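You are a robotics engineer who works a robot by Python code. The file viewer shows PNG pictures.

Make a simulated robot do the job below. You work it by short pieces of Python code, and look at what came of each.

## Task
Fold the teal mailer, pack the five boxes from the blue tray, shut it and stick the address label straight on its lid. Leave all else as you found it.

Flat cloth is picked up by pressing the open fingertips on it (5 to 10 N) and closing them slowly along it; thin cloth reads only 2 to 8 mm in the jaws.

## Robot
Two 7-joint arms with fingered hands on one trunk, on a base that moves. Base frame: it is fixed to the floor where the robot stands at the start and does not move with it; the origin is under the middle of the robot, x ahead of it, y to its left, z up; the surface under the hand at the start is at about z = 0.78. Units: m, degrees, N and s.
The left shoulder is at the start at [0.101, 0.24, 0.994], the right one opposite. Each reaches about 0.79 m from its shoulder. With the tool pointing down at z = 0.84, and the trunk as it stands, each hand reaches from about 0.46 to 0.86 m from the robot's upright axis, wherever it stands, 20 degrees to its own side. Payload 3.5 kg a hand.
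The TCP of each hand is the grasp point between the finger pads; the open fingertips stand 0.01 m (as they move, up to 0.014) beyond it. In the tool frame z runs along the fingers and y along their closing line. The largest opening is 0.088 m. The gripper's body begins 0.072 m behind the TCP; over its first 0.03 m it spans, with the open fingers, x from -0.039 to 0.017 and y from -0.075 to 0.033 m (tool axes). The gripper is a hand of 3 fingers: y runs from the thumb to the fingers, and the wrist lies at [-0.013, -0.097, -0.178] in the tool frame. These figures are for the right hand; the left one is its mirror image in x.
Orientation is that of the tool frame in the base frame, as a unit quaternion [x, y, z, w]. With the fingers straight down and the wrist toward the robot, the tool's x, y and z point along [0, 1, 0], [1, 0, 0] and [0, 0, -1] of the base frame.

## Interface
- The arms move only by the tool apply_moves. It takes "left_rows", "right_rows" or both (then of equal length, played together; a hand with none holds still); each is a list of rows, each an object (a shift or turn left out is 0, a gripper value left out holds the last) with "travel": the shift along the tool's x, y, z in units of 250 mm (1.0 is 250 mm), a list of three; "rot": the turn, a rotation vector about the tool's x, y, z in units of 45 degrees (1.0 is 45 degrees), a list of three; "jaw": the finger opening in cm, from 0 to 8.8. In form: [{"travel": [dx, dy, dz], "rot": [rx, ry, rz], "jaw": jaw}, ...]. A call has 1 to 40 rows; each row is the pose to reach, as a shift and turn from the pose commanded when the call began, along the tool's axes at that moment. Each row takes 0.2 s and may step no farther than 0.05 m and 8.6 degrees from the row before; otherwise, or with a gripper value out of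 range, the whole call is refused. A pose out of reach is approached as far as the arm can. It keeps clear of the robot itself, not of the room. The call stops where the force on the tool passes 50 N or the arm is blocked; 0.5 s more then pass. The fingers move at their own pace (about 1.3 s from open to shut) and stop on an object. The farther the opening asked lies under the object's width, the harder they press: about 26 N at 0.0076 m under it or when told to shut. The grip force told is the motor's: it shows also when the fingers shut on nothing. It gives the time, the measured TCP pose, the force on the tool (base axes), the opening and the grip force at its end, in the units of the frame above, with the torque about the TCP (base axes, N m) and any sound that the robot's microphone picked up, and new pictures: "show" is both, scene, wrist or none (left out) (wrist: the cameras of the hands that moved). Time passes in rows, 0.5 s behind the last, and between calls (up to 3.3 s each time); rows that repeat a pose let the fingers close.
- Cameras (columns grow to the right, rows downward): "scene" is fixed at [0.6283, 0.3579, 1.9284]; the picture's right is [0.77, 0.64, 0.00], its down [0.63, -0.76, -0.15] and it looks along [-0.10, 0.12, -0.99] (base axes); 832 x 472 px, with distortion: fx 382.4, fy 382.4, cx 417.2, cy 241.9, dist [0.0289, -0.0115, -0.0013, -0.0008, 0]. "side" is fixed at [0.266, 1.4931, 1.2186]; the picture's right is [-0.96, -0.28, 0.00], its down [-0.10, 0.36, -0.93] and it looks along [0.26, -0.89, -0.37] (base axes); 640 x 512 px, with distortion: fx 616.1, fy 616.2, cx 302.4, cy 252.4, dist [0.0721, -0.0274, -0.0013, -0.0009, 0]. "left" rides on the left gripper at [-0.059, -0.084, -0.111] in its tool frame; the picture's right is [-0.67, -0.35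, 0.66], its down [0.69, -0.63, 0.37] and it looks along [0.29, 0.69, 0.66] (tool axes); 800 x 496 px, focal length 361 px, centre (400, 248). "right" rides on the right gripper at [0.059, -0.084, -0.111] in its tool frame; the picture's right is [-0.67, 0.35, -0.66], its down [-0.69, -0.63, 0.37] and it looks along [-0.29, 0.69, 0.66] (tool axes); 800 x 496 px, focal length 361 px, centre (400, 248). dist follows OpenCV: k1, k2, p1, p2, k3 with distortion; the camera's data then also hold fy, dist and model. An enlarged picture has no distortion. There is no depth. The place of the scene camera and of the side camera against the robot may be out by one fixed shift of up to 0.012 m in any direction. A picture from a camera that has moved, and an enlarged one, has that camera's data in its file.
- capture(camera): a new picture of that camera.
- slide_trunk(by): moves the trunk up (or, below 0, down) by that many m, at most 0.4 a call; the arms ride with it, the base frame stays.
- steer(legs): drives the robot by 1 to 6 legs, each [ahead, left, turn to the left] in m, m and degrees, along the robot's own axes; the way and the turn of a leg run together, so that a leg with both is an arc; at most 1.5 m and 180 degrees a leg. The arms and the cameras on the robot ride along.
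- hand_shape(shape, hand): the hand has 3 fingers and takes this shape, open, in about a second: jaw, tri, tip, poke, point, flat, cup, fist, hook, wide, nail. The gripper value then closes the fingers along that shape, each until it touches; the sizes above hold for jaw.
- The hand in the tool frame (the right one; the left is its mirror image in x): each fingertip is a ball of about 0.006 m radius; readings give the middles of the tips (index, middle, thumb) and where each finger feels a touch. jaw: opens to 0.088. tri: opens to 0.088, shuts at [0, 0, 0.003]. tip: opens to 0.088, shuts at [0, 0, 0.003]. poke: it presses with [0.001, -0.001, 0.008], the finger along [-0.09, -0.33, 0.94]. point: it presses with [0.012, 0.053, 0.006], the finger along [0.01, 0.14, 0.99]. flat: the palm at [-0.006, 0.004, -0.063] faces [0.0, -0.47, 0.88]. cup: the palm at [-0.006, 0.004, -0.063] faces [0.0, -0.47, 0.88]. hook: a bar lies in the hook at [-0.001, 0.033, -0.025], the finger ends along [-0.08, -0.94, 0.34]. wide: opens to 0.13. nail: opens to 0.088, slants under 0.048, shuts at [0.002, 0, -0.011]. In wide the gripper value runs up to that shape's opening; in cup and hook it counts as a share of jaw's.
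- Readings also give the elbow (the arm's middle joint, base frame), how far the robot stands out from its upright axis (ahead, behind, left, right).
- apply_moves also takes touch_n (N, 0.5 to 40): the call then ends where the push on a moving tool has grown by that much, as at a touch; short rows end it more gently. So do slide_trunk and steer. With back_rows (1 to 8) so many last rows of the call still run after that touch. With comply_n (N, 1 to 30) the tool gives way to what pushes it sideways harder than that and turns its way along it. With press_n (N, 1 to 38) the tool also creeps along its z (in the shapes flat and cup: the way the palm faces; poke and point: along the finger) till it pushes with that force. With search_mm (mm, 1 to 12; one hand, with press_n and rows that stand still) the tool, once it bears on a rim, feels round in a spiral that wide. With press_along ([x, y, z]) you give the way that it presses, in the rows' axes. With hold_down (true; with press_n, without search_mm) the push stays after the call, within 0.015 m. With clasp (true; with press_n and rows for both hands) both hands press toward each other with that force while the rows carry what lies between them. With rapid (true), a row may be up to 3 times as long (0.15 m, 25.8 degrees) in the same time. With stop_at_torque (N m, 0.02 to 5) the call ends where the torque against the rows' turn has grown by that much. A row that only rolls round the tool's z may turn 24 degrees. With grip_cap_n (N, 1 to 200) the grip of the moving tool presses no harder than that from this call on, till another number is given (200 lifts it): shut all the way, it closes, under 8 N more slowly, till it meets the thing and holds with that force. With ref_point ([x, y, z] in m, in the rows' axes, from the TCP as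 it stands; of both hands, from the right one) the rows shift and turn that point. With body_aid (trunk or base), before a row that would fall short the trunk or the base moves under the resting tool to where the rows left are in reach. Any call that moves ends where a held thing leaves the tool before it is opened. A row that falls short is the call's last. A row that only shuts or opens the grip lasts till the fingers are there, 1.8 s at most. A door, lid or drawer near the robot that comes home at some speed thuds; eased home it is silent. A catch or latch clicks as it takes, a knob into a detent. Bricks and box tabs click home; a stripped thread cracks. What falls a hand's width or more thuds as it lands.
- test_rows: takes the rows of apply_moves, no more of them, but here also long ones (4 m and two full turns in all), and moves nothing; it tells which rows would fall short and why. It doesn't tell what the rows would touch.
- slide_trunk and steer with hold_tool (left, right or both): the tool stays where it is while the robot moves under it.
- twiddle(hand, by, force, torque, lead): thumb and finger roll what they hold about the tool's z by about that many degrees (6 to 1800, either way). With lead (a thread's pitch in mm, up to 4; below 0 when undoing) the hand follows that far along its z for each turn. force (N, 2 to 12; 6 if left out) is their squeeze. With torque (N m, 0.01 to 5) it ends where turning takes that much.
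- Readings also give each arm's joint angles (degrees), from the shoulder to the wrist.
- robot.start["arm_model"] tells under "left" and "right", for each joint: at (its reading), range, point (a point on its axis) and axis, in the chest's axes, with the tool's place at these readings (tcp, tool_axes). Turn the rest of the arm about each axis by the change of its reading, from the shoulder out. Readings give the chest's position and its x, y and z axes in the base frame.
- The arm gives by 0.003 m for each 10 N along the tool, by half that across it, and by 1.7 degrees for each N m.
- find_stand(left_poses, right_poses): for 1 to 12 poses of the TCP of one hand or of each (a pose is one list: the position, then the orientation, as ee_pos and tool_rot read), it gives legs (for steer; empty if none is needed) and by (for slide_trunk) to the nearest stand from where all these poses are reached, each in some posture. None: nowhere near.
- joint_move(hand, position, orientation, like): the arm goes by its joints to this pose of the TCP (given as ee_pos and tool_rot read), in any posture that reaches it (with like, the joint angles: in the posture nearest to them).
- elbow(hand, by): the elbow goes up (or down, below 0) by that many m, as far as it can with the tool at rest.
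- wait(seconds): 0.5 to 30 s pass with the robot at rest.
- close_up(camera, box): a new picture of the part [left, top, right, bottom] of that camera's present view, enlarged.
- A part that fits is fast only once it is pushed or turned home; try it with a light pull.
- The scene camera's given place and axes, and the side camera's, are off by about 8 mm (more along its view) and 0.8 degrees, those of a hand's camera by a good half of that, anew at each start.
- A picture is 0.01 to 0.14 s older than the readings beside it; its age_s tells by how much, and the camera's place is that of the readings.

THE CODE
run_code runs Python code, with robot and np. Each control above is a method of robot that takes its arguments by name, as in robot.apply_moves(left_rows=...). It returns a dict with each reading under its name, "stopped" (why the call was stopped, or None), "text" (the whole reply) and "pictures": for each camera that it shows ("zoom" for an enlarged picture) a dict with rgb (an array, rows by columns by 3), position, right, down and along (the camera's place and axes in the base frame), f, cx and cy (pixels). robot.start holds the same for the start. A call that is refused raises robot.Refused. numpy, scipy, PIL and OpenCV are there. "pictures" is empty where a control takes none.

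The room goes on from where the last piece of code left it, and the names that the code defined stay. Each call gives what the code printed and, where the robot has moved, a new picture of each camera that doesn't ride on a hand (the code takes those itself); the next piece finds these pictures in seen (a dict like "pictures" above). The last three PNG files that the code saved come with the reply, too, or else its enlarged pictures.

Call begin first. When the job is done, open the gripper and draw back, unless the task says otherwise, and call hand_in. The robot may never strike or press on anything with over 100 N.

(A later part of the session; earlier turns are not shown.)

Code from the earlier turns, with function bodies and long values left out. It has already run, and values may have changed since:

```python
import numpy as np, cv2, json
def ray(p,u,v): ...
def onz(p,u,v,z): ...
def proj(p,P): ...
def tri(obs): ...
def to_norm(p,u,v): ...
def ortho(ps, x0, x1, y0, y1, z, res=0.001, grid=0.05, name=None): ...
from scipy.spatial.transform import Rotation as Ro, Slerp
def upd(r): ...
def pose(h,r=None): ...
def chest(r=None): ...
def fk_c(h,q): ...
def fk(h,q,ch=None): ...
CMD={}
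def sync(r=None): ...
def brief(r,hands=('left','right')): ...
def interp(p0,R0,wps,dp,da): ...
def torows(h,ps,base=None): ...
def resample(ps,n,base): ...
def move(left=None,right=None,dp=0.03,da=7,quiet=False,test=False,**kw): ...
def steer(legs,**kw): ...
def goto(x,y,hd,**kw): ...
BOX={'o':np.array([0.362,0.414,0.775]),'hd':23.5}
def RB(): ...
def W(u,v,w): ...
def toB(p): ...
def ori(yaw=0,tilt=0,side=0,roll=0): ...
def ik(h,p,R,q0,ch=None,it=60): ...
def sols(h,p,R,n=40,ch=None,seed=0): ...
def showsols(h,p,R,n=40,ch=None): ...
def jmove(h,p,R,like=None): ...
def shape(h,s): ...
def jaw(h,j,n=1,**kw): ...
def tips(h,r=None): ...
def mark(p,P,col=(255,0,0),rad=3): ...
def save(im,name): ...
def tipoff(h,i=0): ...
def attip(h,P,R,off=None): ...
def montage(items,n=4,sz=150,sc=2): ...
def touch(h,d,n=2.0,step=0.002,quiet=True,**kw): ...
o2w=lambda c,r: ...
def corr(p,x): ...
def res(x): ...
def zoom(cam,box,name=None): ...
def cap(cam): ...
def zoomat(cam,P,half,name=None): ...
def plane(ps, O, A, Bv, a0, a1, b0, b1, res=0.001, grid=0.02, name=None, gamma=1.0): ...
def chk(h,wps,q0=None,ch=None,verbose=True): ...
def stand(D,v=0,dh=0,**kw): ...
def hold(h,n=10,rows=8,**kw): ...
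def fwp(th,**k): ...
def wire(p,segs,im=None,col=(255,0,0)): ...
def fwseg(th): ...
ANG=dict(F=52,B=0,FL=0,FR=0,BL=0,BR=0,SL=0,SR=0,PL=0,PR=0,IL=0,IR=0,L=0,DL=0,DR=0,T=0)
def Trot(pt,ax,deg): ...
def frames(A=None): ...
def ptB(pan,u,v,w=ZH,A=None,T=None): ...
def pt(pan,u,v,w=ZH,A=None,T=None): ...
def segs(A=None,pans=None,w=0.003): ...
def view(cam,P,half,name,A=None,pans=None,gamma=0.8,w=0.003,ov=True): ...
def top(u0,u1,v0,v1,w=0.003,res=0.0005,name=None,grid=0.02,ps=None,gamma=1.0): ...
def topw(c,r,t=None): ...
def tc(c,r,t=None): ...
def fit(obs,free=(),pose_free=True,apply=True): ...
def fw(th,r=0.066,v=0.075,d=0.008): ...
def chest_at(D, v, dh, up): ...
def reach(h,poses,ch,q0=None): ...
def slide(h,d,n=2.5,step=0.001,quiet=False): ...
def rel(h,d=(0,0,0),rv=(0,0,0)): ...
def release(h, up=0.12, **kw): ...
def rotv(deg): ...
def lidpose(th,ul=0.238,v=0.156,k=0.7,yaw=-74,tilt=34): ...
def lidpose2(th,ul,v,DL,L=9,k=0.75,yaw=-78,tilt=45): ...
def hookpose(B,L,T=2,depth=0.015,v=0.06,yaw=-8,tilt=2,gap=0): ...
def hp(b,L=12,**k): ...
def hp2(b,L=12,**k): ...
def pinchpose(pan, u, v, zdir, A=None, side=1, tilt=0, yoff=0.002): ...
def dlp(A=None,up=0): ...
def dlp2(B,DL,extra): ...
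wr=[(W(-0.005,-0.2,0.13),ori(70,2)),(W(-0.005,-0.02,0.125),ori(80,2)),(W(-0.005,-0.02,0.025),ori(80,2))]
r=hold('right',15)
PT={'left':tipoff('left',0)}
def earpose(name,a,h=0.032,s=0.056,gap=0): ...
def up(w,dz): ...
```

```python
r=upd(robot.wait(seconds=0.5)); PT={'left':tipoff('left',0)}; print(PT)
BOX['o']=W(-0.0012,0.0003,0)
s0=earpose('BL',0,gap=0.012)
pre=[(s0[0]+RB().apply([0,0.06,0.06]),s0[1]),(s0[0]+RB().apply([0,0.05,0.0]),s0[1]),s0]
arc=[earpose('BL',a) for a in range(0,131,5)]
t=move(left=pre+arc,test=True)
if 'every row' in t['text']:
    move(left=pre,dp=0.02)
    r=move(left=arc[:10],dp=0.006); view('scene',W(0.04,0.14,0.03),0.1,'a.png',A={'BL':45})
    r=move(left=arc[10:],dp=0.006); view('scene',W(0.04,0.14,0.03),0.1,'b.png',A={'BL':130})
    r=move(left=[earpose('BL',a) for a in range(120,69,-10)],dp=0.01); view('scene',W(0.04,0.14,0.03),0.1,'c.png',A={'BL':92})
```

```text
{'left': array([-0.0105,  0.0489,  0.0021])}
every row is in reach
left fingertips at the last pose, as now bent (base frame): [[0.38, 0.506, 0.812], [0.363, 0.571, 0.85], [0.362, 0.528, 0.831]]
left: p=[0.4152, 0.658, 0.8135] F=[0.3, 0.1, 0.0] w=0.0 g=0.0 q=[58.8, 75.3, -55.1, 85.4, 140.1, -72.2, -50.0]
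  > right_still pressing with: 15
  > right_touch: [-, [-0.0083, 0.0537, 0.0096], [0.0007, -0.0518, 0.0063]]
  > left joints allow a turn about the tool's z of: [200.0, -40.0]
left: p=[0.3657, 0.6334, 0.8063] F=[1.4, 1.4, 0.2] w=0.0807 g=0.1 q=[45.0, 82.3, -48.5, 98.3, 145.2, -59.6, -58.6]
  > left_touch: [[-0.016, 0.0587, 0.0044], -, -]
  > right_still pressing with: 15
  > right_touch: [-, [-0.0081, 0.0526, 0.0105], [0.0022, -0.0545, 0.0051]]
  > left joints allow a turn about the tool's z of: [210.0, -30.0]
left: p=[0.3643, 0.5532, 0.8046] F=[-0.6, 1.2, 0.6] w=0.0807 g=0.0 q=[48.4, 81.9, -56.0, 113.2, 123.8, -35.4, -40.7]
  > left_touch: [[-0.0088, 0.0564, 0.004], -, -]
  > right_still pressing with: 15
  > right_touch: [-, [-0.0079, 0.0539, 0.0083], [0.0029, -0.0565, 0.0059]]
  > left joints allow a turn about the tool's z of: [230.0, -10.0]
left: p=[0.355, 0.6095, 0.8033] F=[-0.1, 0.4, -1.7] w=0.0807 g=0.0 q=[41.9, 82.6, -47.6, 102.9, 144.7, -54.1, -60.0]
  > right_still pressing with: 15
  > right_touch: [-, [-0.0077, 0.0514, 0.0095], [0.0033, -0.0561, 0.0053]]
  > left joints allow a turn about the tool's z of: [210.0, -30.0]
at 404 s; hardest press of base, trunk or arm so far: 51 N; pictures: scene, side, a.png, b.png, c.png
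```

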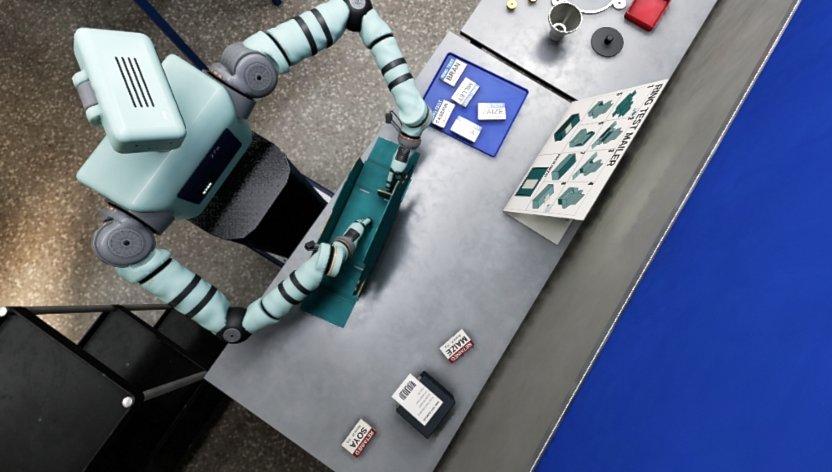

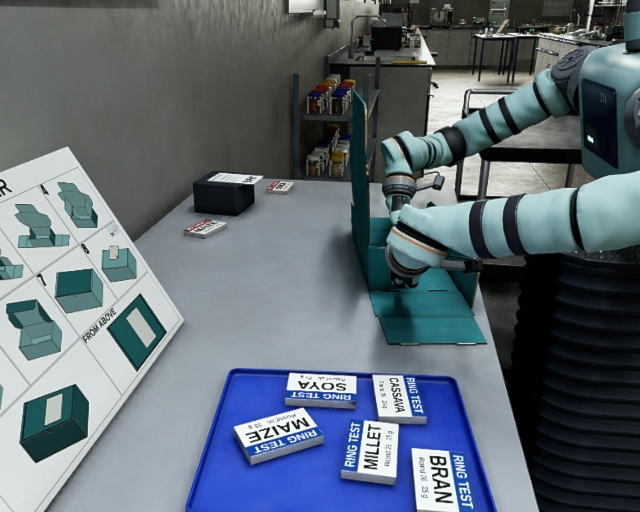

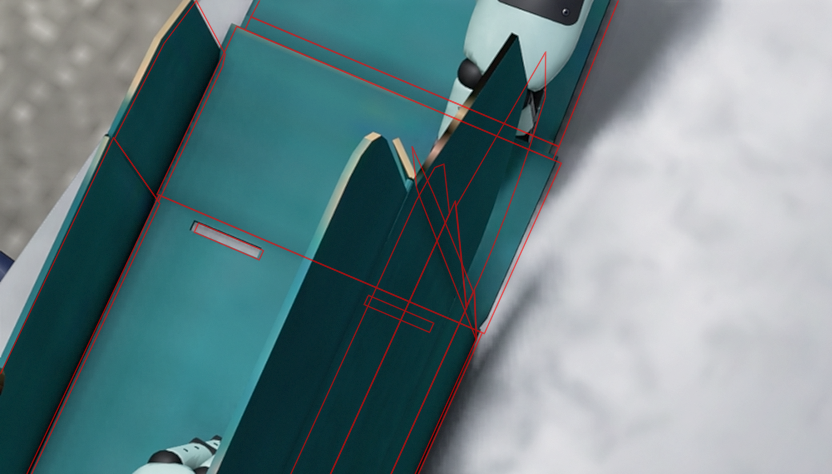

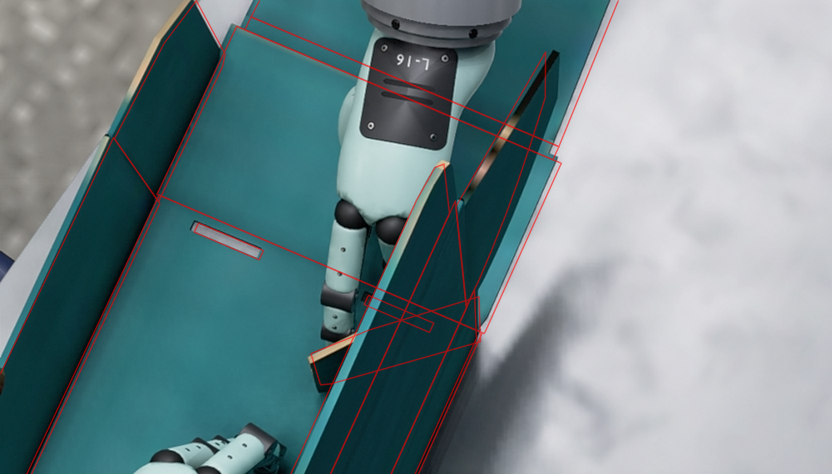

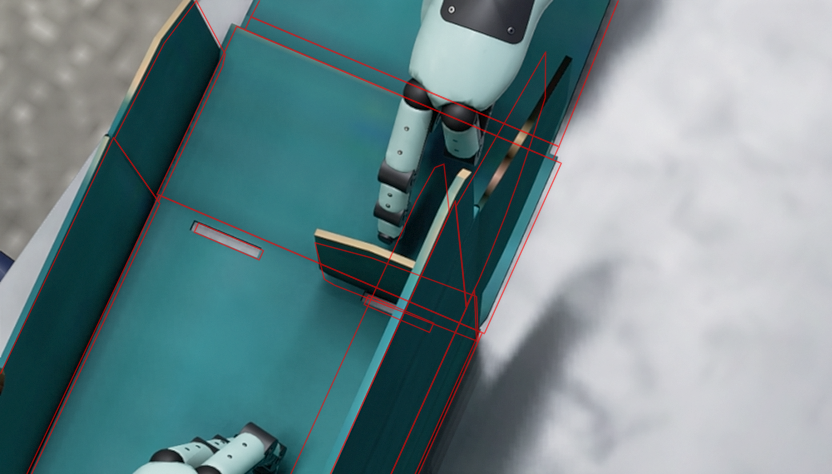

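```python
r=move(left=[earpose('BL',a) for a in list(range(80,131,10))+[133,133]],dp=0.008,quiet=True)
r=move(left=[earpose('BL',a) for a in range(120,69,-10)],dp=0.01,quiet=True)
ANG.update(BL=92,B=87.5,L=-0.5)
w=earpose('BL',70); move(left=[(w[0]+RB().apply([-0.03,0.075,0.02]),w[1]),attip('left',W(-0.02,0.235,0.06),ori(-65,15),PT['left'])],quiet=True)
r=upd(robot.steer(legs=[[-0.075,0,0]],hold_tool='both')); print(r['stopped']); CMD['left']=pose('left')
s0=earpose('FL',0,gap=0.016)
pre=[(s0[0]+RB().apply([0.02,0.065,0.025]),s0[1]),(s0[0]+RB().apply([-0.015,0.05,0.0]),s0[1]),s0]
arc=[earpose('FL',a) for a in list(range(0,131,5))+[133,133]]
chk('left',pre+arc[::7]); t=move(left=pre+arc,test=True)
view('scene',W(0.0,0.1,0.03),0.13,'c.png');
```

```text
None
   left [-13, 98, -5, 113, 161, -35, -77] elbow [-0.37  0.51  0.34] err 0
   left [-20, 97, -4, 119, 157, -27, -81] elbow [-0.38  0.52  0.33] err 0
   left [12, 97, -33, 124, 142, -18, -67] elbow [-0.34  0.51  0.33] err 0
   left [17, 95, -36, 121, 139, -21, -63] elbow [-0.33  0.51  0.32] err 0
   left [27, 89, -40, 113, 138, -32, -58] elbow [-0.31  0.5   0.29] err 0
   left [37, 82, -44, 107, 135, -39, -53] elbow [-0.28  0.49  0.26] err 0
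   left [44, 75, -47, 100, 137, -50, -52] elbow [-0.25  0.46  0.24] err 0
   left [50, 68, -49, 94, 141, -64, -56] elbow [-0.22  0.44  0.23] err 0
left margin 3 err 0
every row is in reach
left fingertips at the last pose, as now bent (base frame): [[0.322, 0.485, 0.817], [0.326, 0.556, 0.849], [0.312, 0.514, 0.832]]
at 415 s; hardest press of base, trunk or arm so far: 51 N; pictures: scene, side, c.png
```

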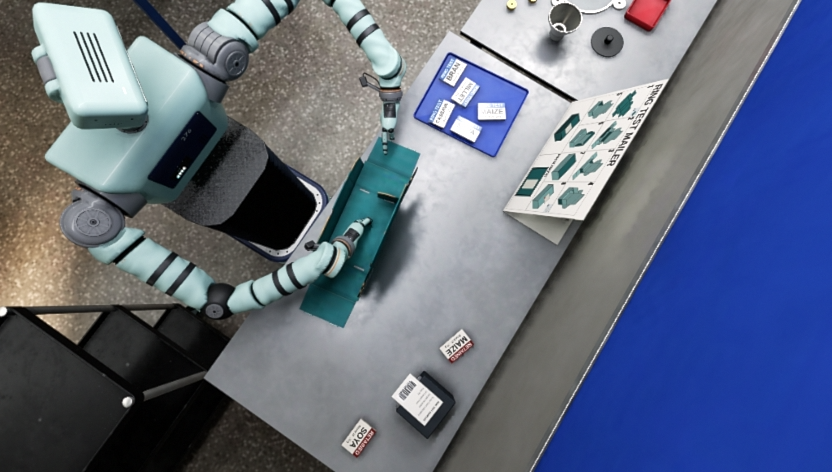

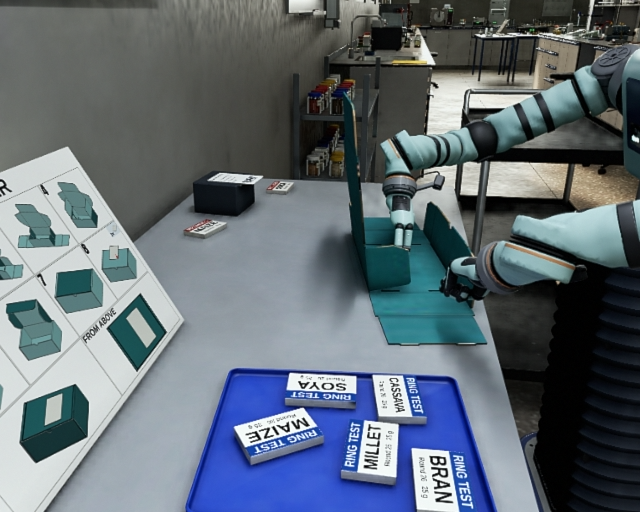

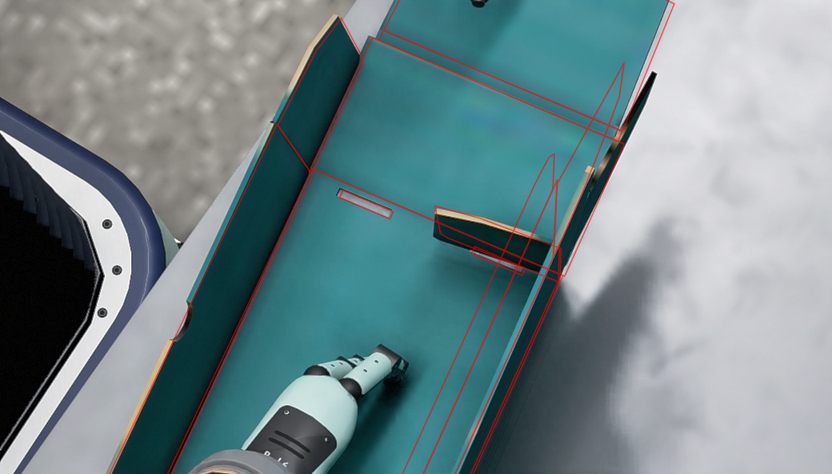

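```python
move(left=pre,dp=0.02)
r=move(left=arc[:10],dp=0.006); view('scene',W(-0.04,0.14,0.03),0.1,'a.png',A={'FL':45,'F':89})
r=move(left=arc[10:],dp=0.006); view('scene',W(-0.04,0.14,0.03),0.1,'b.png',A={'FL':133,'F':89})
r=move(left=[earpose('FL',a) for a in range(120,69,-10)],dp=0.01)
w=earpose('FL',70); move(left=[(w[0]+RB().apply([0.0,0.05,0.03]),w[1]),attip('left',W(0.0,0.27,0.16),ori(-50,10),PT['left'])],quiet=True)
ANG['FL']=92
view('scene',W(0.0,0.1,0.03),0.13,'c.png');
```

```text
left: p=[0.2046, 0.5953, 0.8029] F=[0.0, -0.3, 0.1] w=0.0806 g=0.0 q=[-0.8, 90.4, -16.0, 124.3, 123.6, -25.4, -48.0]
  > right_still pressing with: 15
  > right_touch: [-, [-0.0091, 0.0535, 0.0095], [0.0041, -0.0537, 0.0061]]
  > left joints allow a turn about the tool's z of: [230.0, -10.0]
left: p=[0.2685, 0.6028, 0.8029] F=[-0.7, 0.2, -0.6] w=0.0806 g=0.1 q=[19.3, 79.8, -24.6, 110.8, 126.7, -43.4, -44.8]
  > left_touch: [[-0.0077, 0.0583, 0.004], -, -]
  > right_still pressing with: 15
  > right_touch: [-, [-0.0078, 0.0527, 0.0099], [0.004, -0.0528, 0.0057]]
  > left joints allow a turn about the tool's z of: [220.0, -20.0]
left: p=[0.3217, 0.5354, 0.8047] F=[0.6, 1.4, 0.3] w=0.0806 g=0.1 q=[43.8, 63.3, -37.1, 94.6, 135.0, -70.5, -48.6]
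  > left_touch: [[-0.0151, 0.0576, 0.0043], -, -]
  > right_still pressing with: 15
  > right_touch: [-, [-0.0087, 0.0518, 0.0087], [0.0037, -0.0533, 0.0061]]
  > left joints allow a turn about the tool's z of: [200.0, -40.0]
left: p=[0.2897, 0.5894, 0.8051] F=[0.5, 0.0, 0.4] w=0.0806 g=0.0 q=[26.7, 75.7, -28.6, 107.0, 126.2, -48.2, -43.0]
  > right_still pressing with: 15
  > right_touch: [-, [-0.0077, 0.0529, 0.0104], [0.003, -0.0532, 0.0055]]
  > left joints allow a turn about the tool's z of: [220.0, -20.0]
at 433 s; hardest press of base, trunk or arm so far: 51 N; pictures: scene, side, a.png, b.png, c.png
```

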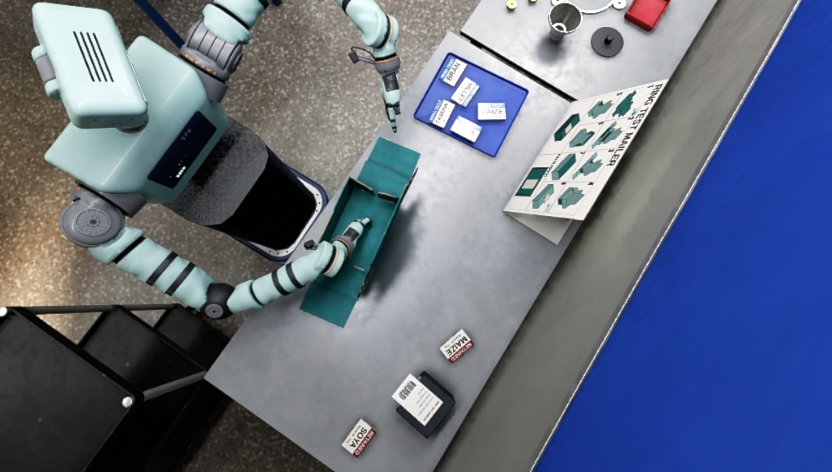

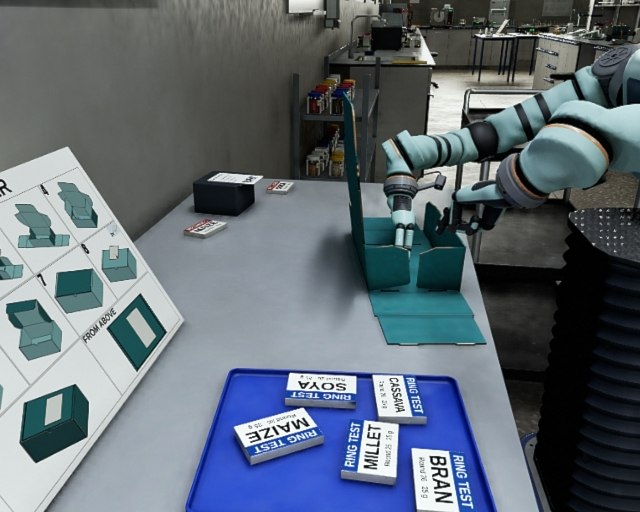

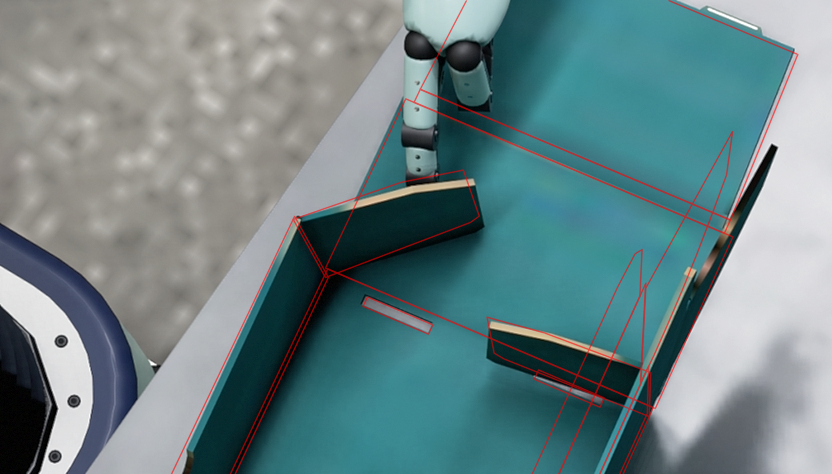

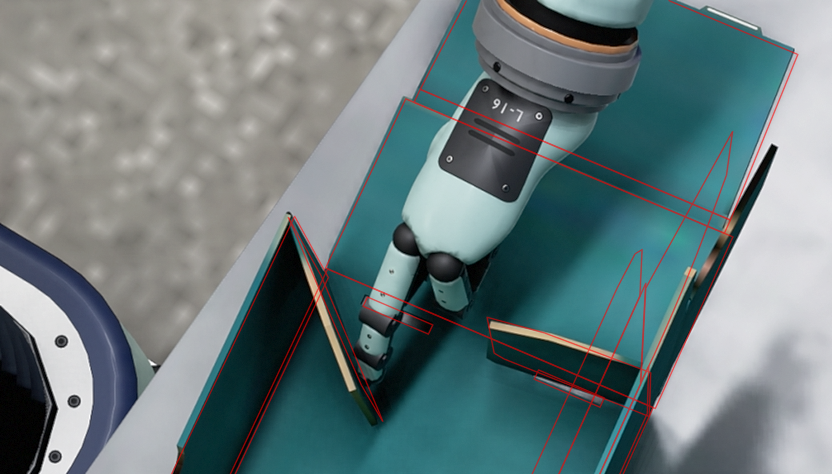

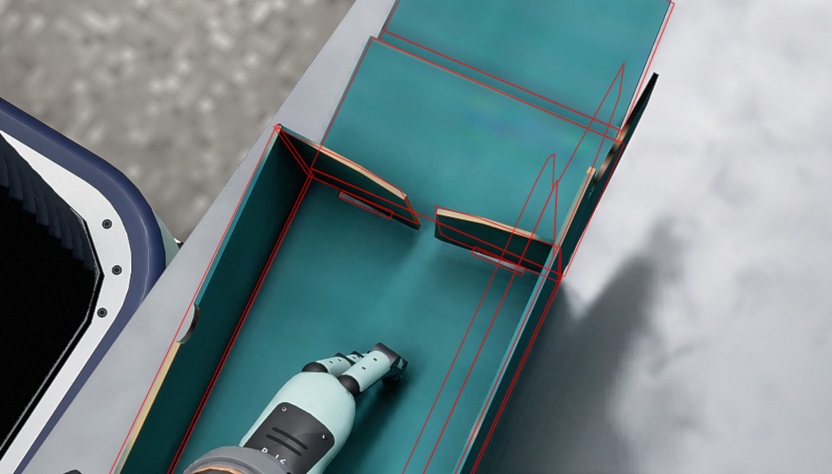

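```python
top(-0.25,0.2,-0.36,0.42,w=0.0,res=0.0006,name='a.png');
```

```text
at 435 s; hardest press of base, trunk or arm so far: 51 N; pictures: a.png
```

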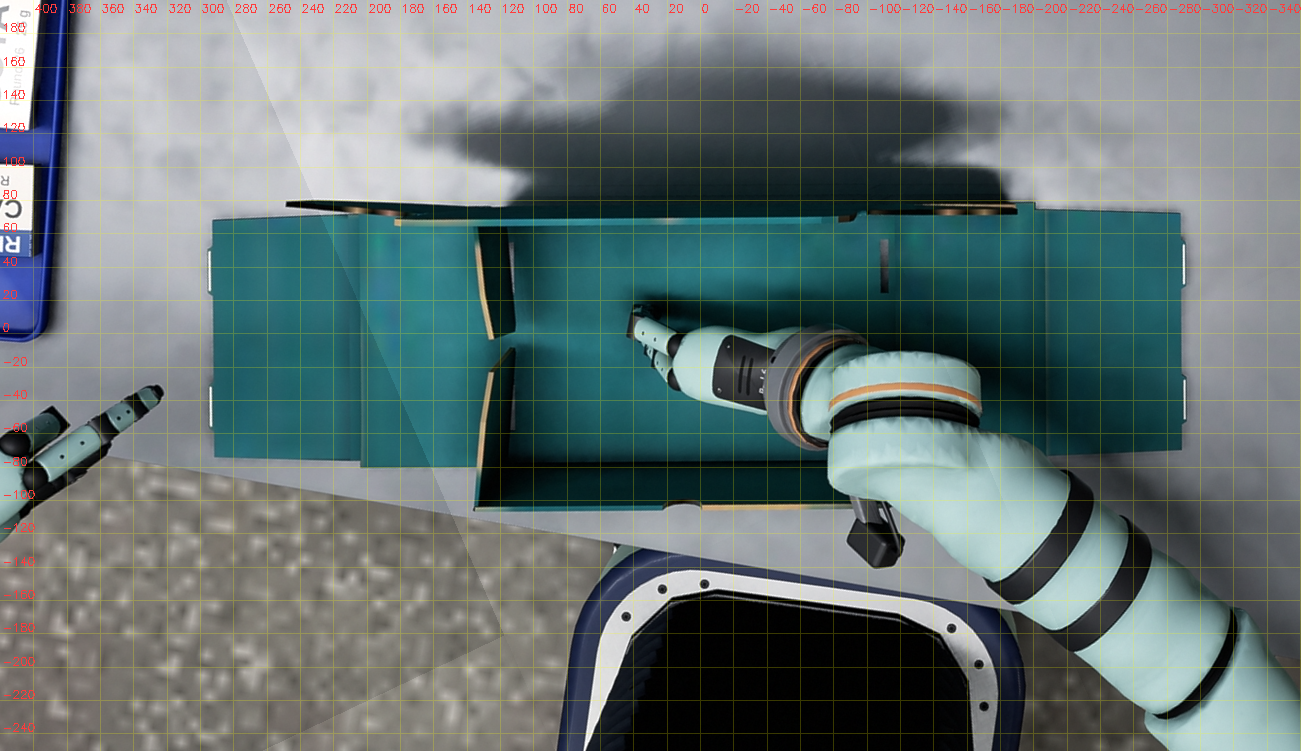

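```python
EDGE=(topw(108,455),topw(1015,610)); print(EDGE)
fit([(tc(213,220),'IL',(71,290)),(tc(214,456),'IL',(-71,290)),(tc(1180,213),'IR',(71,-290)),(tc(1182,449),'IR',(-71,-290)),(tc(475,510),'F',(-159.5,116,1.5)),(tc(288,204),'DL',(277,181,1.5)),(tc(1016,208),'DR',(277,-181,1.5))],free=['F','L','DL'])
def drag(h,du,dv,dyaw,n=15,steps=12):
    p,R=pose(h); CMD[h]=(p,R); o=BOX['o'].copy(); d=RB().apply([du,dv,0]); wp=[]
    for f in np.linspace(0,1,steps+1)[1:]:
        Q=Ro.from_euler('z',dyaw*f,degrees=True); wp.append((o+Q.apply(p-o)+d*f,Q*R))
    r=move(**{h:wp+[wp[-1]]*2},press_n=n,hold_down=True)
    BOX['o']=o+d; BOX['hd']+=dyaw; return r
r=drag('right',-0.012,0,10.5)
top(-0.2,0.16,-0.33,0.36,w=0.003,res=0.0006,name='a.png');
```

```text
(array([0.20490797, 0.73585379, 0.78      ]), array([0.27011265, 0.18762848, 0.78      ]))
shift [-0.4  0.9  0.4] hd 16.9 {'F': np.float64(87.4), 'L': np.float64(-7.2), 'DL': np.float64(-3.7)} res [ 0.5 -0.2 -0.4 -0.1 -0.   1.  -0.7  0.5  0.3 -0.7  0.4 -0.7 -0.1  0.1]
right: p=[0.3695, 0.3943, 0.7909] F=[-1.7, -0.1, 15.2] w=0.0769 g=0.1 q=[69.8, 21.4, -50.4, 73.2, 106.6, -80.4, -23.9]
  > left_mean force: [-0.05, 0.01, -0.29]
  > right_mean force: [-1.36, 0.12, 14.97]
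  > right_still pressing with: 15
  > right_touch: [-, [-0.0078, 0.0514, 0.0085], [0.004, -0.0515, 0.0062]]
  > right joints allow a turn about the tool's z of: [150.0, -50.0]
at 440 s; hardest press of base, trunk or arm so far: 51 N; pictures: scene, side, a.png
```

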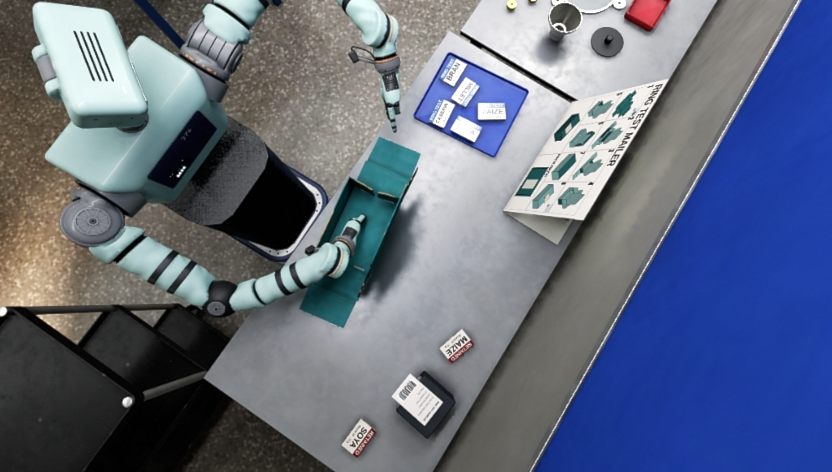

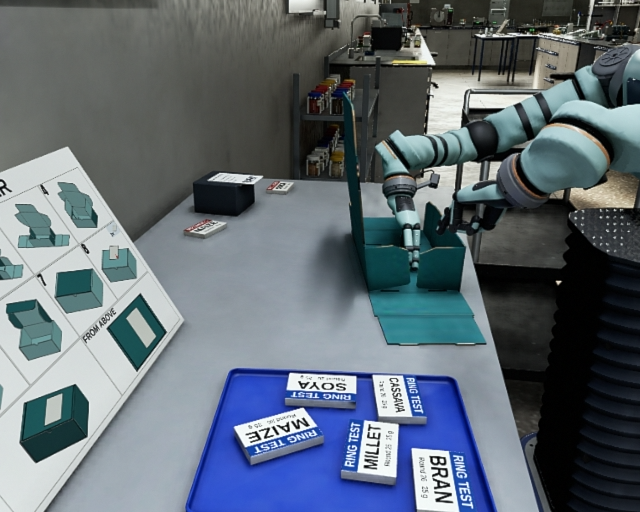

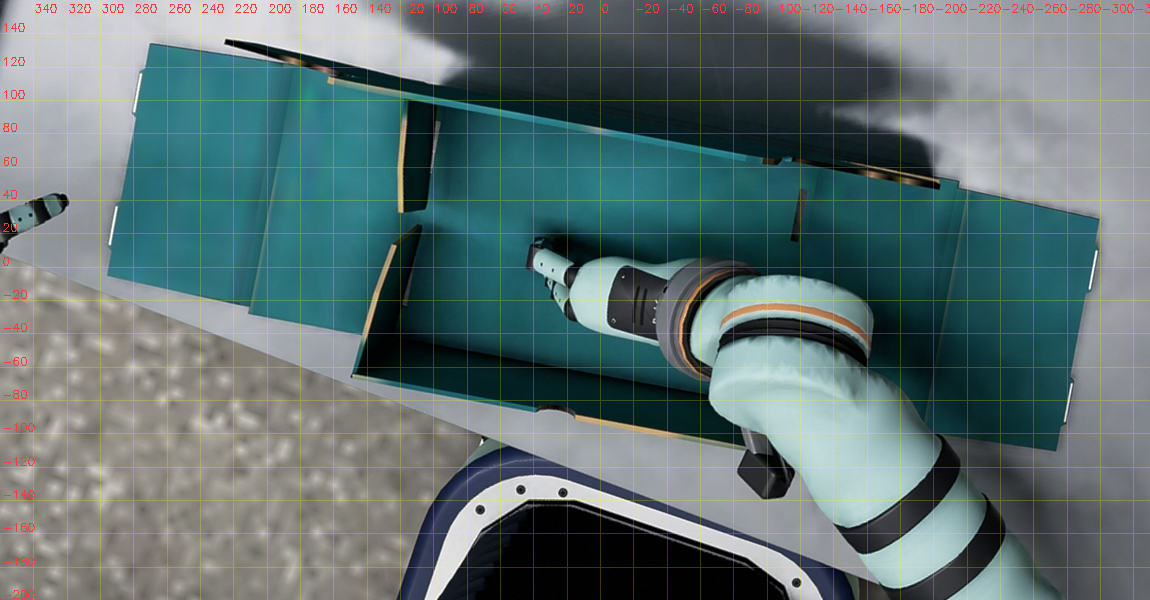

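```python
fit([(tc(150,44),'IL',(71,290)),(tc(108,275),'IL',(-71,290)),(tc(1099,219),'IR',(71,-290)),(tc(1056,450),'IR',(-71,-290))])
r=hold('right',7,rows=5)
Rp=ori(-55,0)
wp=[attip('left',W(0.09,0.275,0.08),Rp,PT['left']),attip('left',W(0.088,0.275,0.015),Rp,PT['left'])]
move(left=wp,quiet=True)
r=touch('left',[0,0,-0.015],1.5,0.001); print(toB(tips('left')[0]).round(4))
r=move(left=rel('left',[0,0,0.0006]),quiet=True)
r=move(left=rel('left',RB().apply([-0.062,-0.004,0])),dp=0.004)
r=move(left=[rel('left',RB().apply([0.006,0,0.004])),rel('left',RB().apply([0.006,0.03,0.09]))],quiet=True)
top(-0.2,0.16,-0.33,0.36,w=0.003,res=0.0006,name='a.png');
```

```text
shift [ 11.4   3.7 -10.4] hd 16.95 {} res [ 0.7 -0.3 -0.2 -1.   0.3  0.7 -0.8  0.5]
right: p=[0.3704, 0.3932, 0.7911] F=[-1.6, -0.3, 6.4] w=0.0771 g=0.0 q=[69.9, 21.5, -50.4, 73.3, 106.9, -80.7, -23.8]
  > left_mean force: [0.0, 0.07, -0.11]
  > right_mean force: [-2.41, -0.21, 8.72]
  > right_still pressing with: 7
  > right_touch: [-, -, [0.0045, -0.0517, 0.0065]]
  > right joints allow a turn about the tool's z of: [150.0, -50.0]
[0.0881 0.2707 0.0046]
left: p=[0.2909, 0.7228, 0.7854] F=[2.2, 2.9, 2.0] w=0.0806 g=0.2 q=[24.3, 81.3, -25.9, 95.8, 118.3, -53.2, -27.7]
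  > left_touch: [[-0.0142, 0.0534, 0.0043], -, -]
  > right_still pressing with: 7
  > right_touch: [-, [-0.0077, 0.0524, 0.0097], [0.0026, -0.0526, 0.0061]]
  > left joints allow a turn about the tool's z of: [220.0, -20.0]
at 455 s; hardest press of base, trunk or arm so far: 51 N; pictures: scene, side, a.png
```

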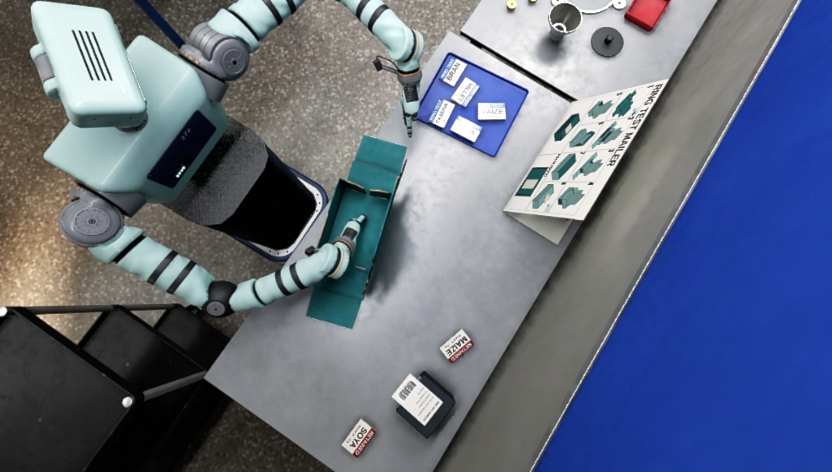

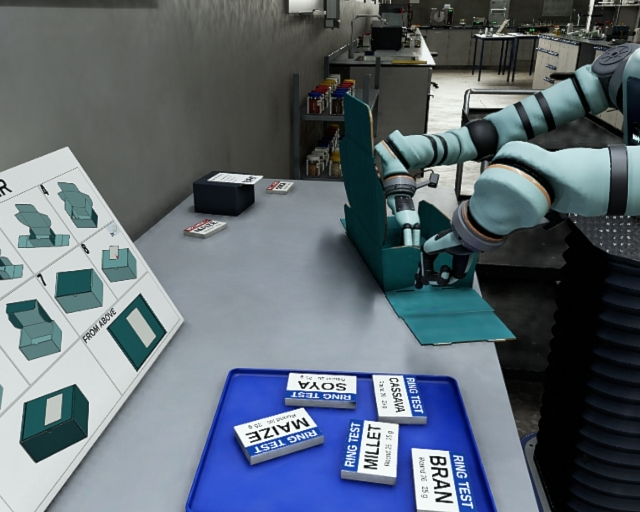

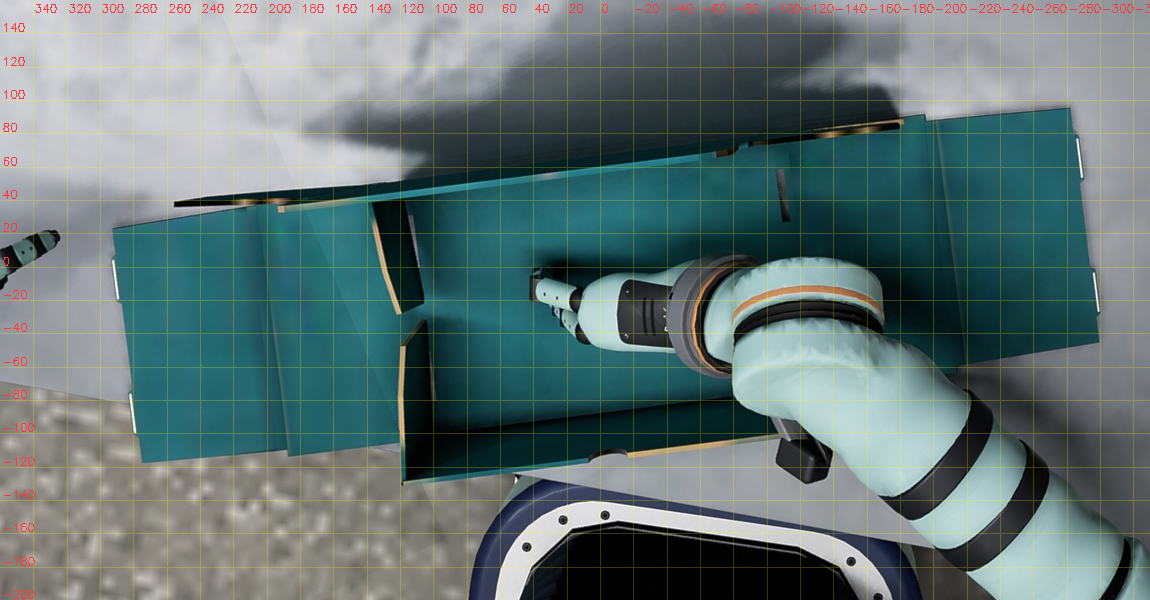

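```python
fit([(tc(113,229),'IL',(71,290)),(tc(143,462),'IL',(-71,290)),(tc(1070,108),'IR',(71,-290)),(tc(1099,341),'IR',(-71,-290)),(tc(403,484),'F',(-159.5,116,1.5)),(tc(176,204),'DL',(277,181,1.5)),(tc(902,123),'DR',(277,-181,1.5))],free=['F','L','DL'])
e0_,e1_=toB(EDGE[0]),toB(EDGE[1]); uedge=lambda v: e0_[0]+(e1_[0]-e0_[0])*(v-e0_[1])/(e1_[1]-e0_[1]); print(uedge(0.29),uedge(0.27),uedge(0.119))
release('right',0.025)
move(right=(W(-0.002,-0.052,0.025),ori(82,2)),quiet=True,dp=0.015); r=touch('right',[0,0,-0.02],3.0,0.002); r=hold('right',17)
move(left=(W(-0.06,0.36,0.12),ori(-45,15)),quiet=True)
shape('left','flat'); r=upd(robot.wait(seconds=1.5)); offL=tipoff('left',1); print(r['left_fingertips'])
def sidep(a,u=-0.054,v=0.270,gap=0):
    P=pt('IL',u,v,-0.0075-gap,A={'SL':a,'PL':min(a,3),'IL':min(a,3)})
    return attip('left',P,ori(np.interp(a,[0,60],[-45,-70]),np.interp(a,[0,30,90],[30,30,15])),offL)
pre=[attip('left',W(-0.11,0.31,0.06),ori(-45,28),offL),attip('left',W(-0.10,0.30,-0.016),ori(-45,30),offL),sidep(0,gap=0.009)]
arc=[sidep(a) for a in range(0,91,3)]
chk('left',pre+arc[::6]); t=move(left=pre+arc,test=True)
```

```text
shift [-9.2 -7.2  7.2] hd 24.14 {'F': np.float64(87.6), 'L': np.float64(-6.5), 'DL': np.float64(-4.1)} res [ 0.6  0.1 -0.3 -0.5  0.1  1.2 -1.1  1.2  0.1 -0.4  0.1 -0.2  0.4 -1.5]
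-0.0365681147792314 -0.04281802149064967 -0.09000481716185764
right: p=[0.3839, 0.362, 0.79] F=[1.5, -1.0, 14.9] w=0.087 g=0.1 q=[67.6, 25.1, -48.5, 74.1, 108.8, -81.5, -26.9]
  > left_mean force: [0.04, 0.06, 0.2]
  > right_mean force: [0.95, -1.95, 15.28]
  > right_still pressing with: 17
  > right_touch: [-, [-0.008, 0.0529, 0.0096], [-0.0007, -0.0517, 0.0055]]
  > right joints allow a turn about the tool's z of: [150.0, -60.0]
[[-0.0089, 0.0764, -0.016], [0.0094, 0.0886, -0.0162], [-0.0336, 0.0474, -0.0399]]
   left [-43, 33, 28, 128, 121, -48, -58] elbow [-0.56  0.49  0.17] err 0
   left [-34, 26, 20, 115, 121, -51, -71] elbow [-0.54  0.45  0.12] err 0
   left [-26, 29, 15, 114, 111, -45, -63] elbow [-0.5   0.46  0.1 ] err 0
   left [-27, 30, 15, 116, 111, -44, -61] elbow [-0.5   0.47  0.1 ] err 0
   left [-27, 39, 19, 120, 118, -50, -55] elbow [-0.48  0.5   0.13] err 0
   left [-26, 49, 22, 124, 122, -53, -48] elbow [-0.45  0.53  0.16] err 0
   left [-22, 61, 22, 127, 123, -55, -38] elbow [-0.4   0.56  0.19] err 0
   left [-16, 72, 18, 132, 117, -50, -24] elbow [-0.35  0.57  0.23] err 0
   left [-4, 84, 7, 137, 104, -43, -5] elbow [-0.29  0.56  0.28] err 0
left margin 7 err 0
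every row is in reach
left fingertips at the last pose, as now bent (base frame): [[0.247, 0.491, 0.93], [0.268, 0.495, 0.933], [0.205, 0.499, 0.945]]
at 467 s; hardest press of base, trunk or arm so far: 51 N; pictures: scene, side
```

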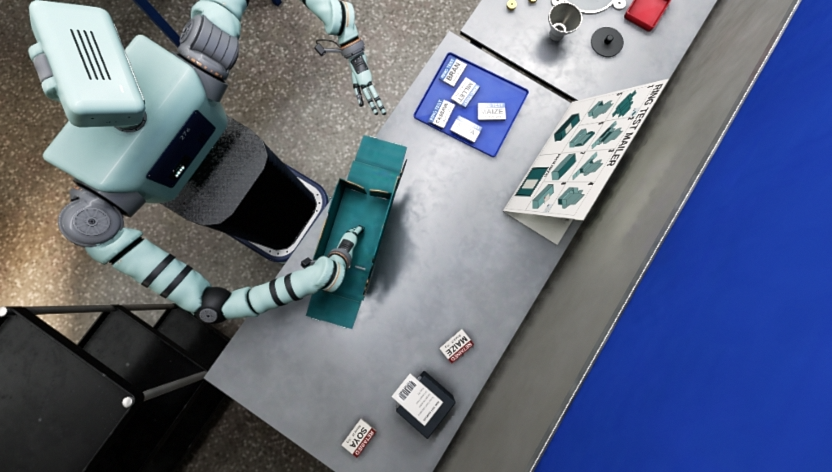

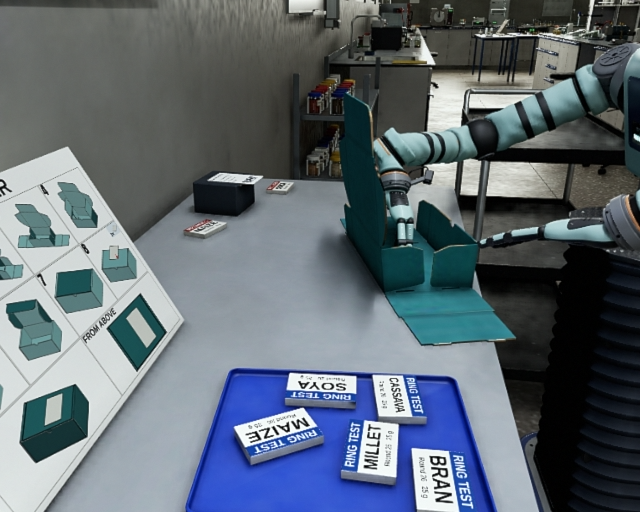

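```python
pre[-1]=sidep(0,u=-0.057,gap=0.009); arc=[sidep(a,u=-0.057) for a in range(0,91,3)]
move(left=pre[:2],dp=0.02,quiet=True); move(left=pre[2:],dp=0.008)
r=move(left=arc[:16],dp=0.009); view('scene',W(0,0.15,0.06),0.13,'a.png',A={'SL':45,'PL':3,'IL':3})
r=move(left=arc[16:28],dp=0.009); view('scene',W(0,0.12,0.06),0.13,'b.png',A={'SL':81,'PL':3,'IL':3})
view('side',W(0,0.12,0.09),0.13,'c.png',A={'SL':81,'PL':3,'IL':3});
```

```text
left: p=[0.1359, 0.647, 0.7062] F=[-0.6, -0.8, 0.2] w=0.0806 g=0.1 q=[-27.3, 28.2, 15.5, 115.3, 110.3, -45.4, -62.2]
  > right_still pressing with: 17
  > right_touch: [-, [-0.0073, 0.0531, 0.0094], [0.0009, -0.0516, 0.0061]]
  > left joints allow a turn about the tool's z of: [340.0, -60.0]
left: p=[0.1586, 0.6328, 0.8345] F=[-1.1, 0.2, -1.1] w=0.0806 g=0.0 q=[-25.4, 54.3, 23.1, 127.0, 121.6, -53.6, -42.2]
  > left_touch: [-, [0.007, 0.0961, -0.0169], -]
  > right_still pressing with: 17
  > right_touch: [-, [-0.0081, 0.0533, 0.0096], [0.0033, -0.0557, 0.0056]]
  > left joints allow a turn about the tool's z of: [200.0, -50.0]
left: p=[0.1925, 0.5669, 0.8891] F=[0.3, 1.2, 0.4] w=0.0806 g=0.1 q=[-13.0, 77.6, 15.8, 136.6, 108.6, -46.5, -12.9]
  > left_touch: [-, [0.006, 0.0976, -0.0179], -]
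  > right_still pressing with: 17
  > right_touch: [-, [-0.0077, 0.0527, 0.0104], [0.0029, -0.0567, 0.0064]]
  > left joints allow a turn about the tool's z of: [210.0, -20.0]
at 480 s; hardest press of base, trunk or arm so far: 51 N; pictures: scene, side, a.png, b.png, c.png
```

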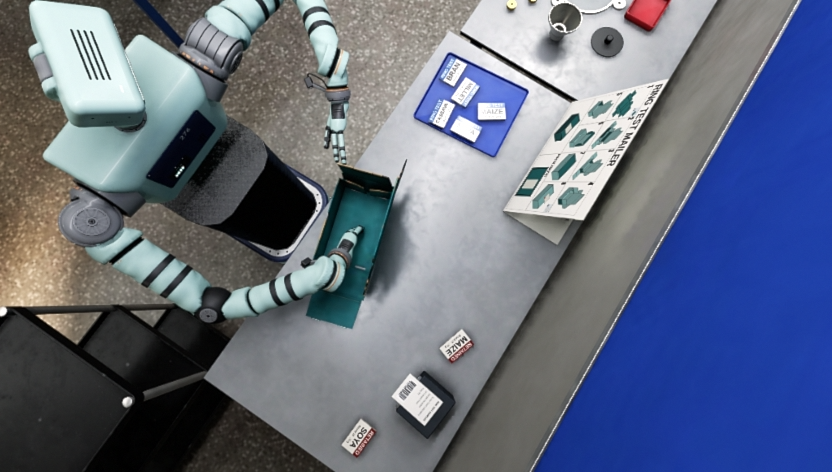

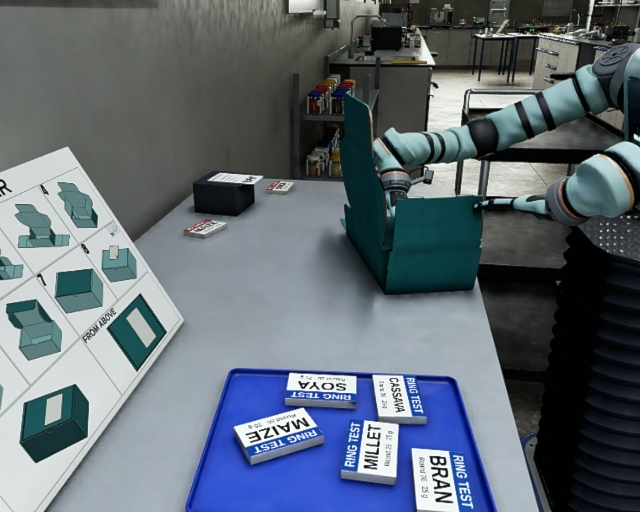

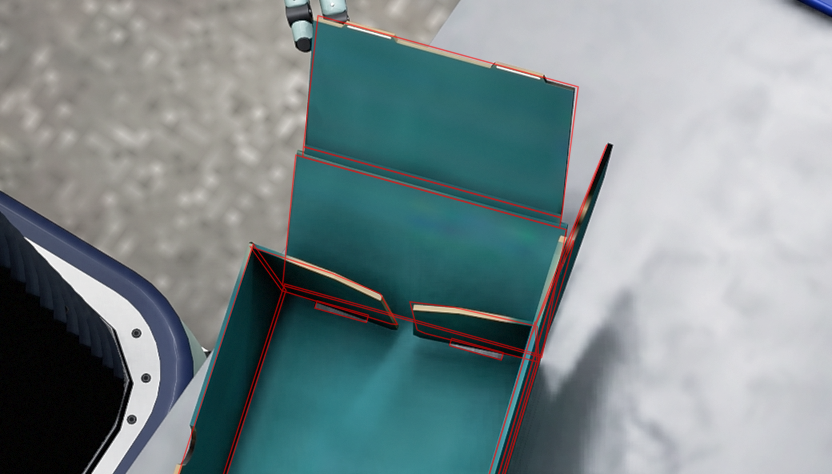

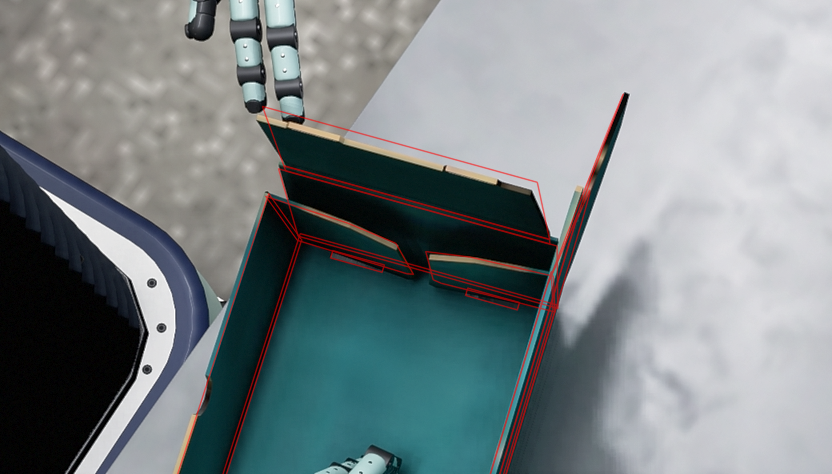

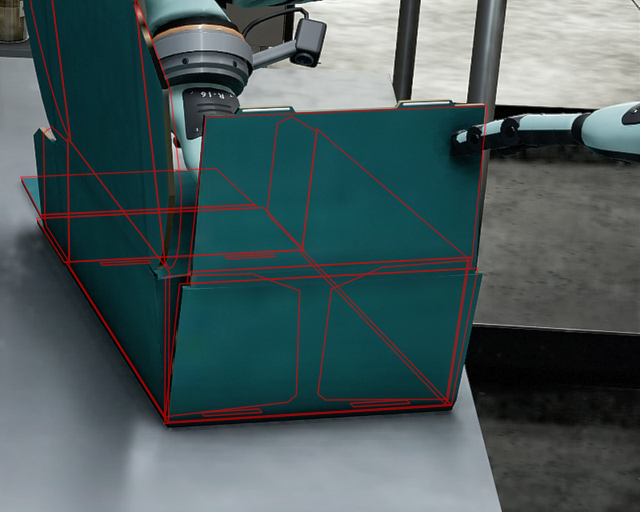

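```python
def sidep2(S_,ph,u=-0.054,v=0.270):
    P=pt('IL',u,v,-0.0075,A={'SL':S_,'PL':ph/2,'IL':ph/2})
    return attip('left',P,ori(-70,np.interp(ph,[6,90],[16,-10])),offL)
arc=[sidep2(85,8),sidep2(89,10)]+[sidep2(90,p) for p in range(15,71,5)]
t=move(left=arc,test=True)
r=move(left=arc,dp=0.006)
view('scene',W(0,0.1,0.08),0.1,'a.png',A={'SL':90,'PL':35,'IL':35})
view('side',W(0,0.12,0.09),0.11,'b.png',ov=False)
z=cap('right'); save(z['rgb'],'c.png')
```

```text
every row is in reach
left fingertips at the last pose, as now bent (base frame): [[0.274, 0.433, 0.904], [0.292, 0.441, 0.899], [0.234, 0.439, 0.926]]
left: p=[0.2234, 0.4982, 0.8897] F=[0.1, 0.4, 1.8] w=0.0806 g=0.0 q=[44.1, 78.2, -30.8, 138.5, 97.4, -74.6, 34.9]
  > left_touch: [-, [0.0079, 0.0921, -0.0141], -]
  > right_still pressing with: 17
  > right_touch: [-, [-0.0081, 0.0515, 0.0084], [0.003, -0.0553, 0.0061]]
  > left joints allow a turn about the tool's z of: [100.0, -20.0]
at 487 s; hardest press of base, trunk or arm so far: 51 N; pictures: scene, side, a.png, b.png, c.png
```

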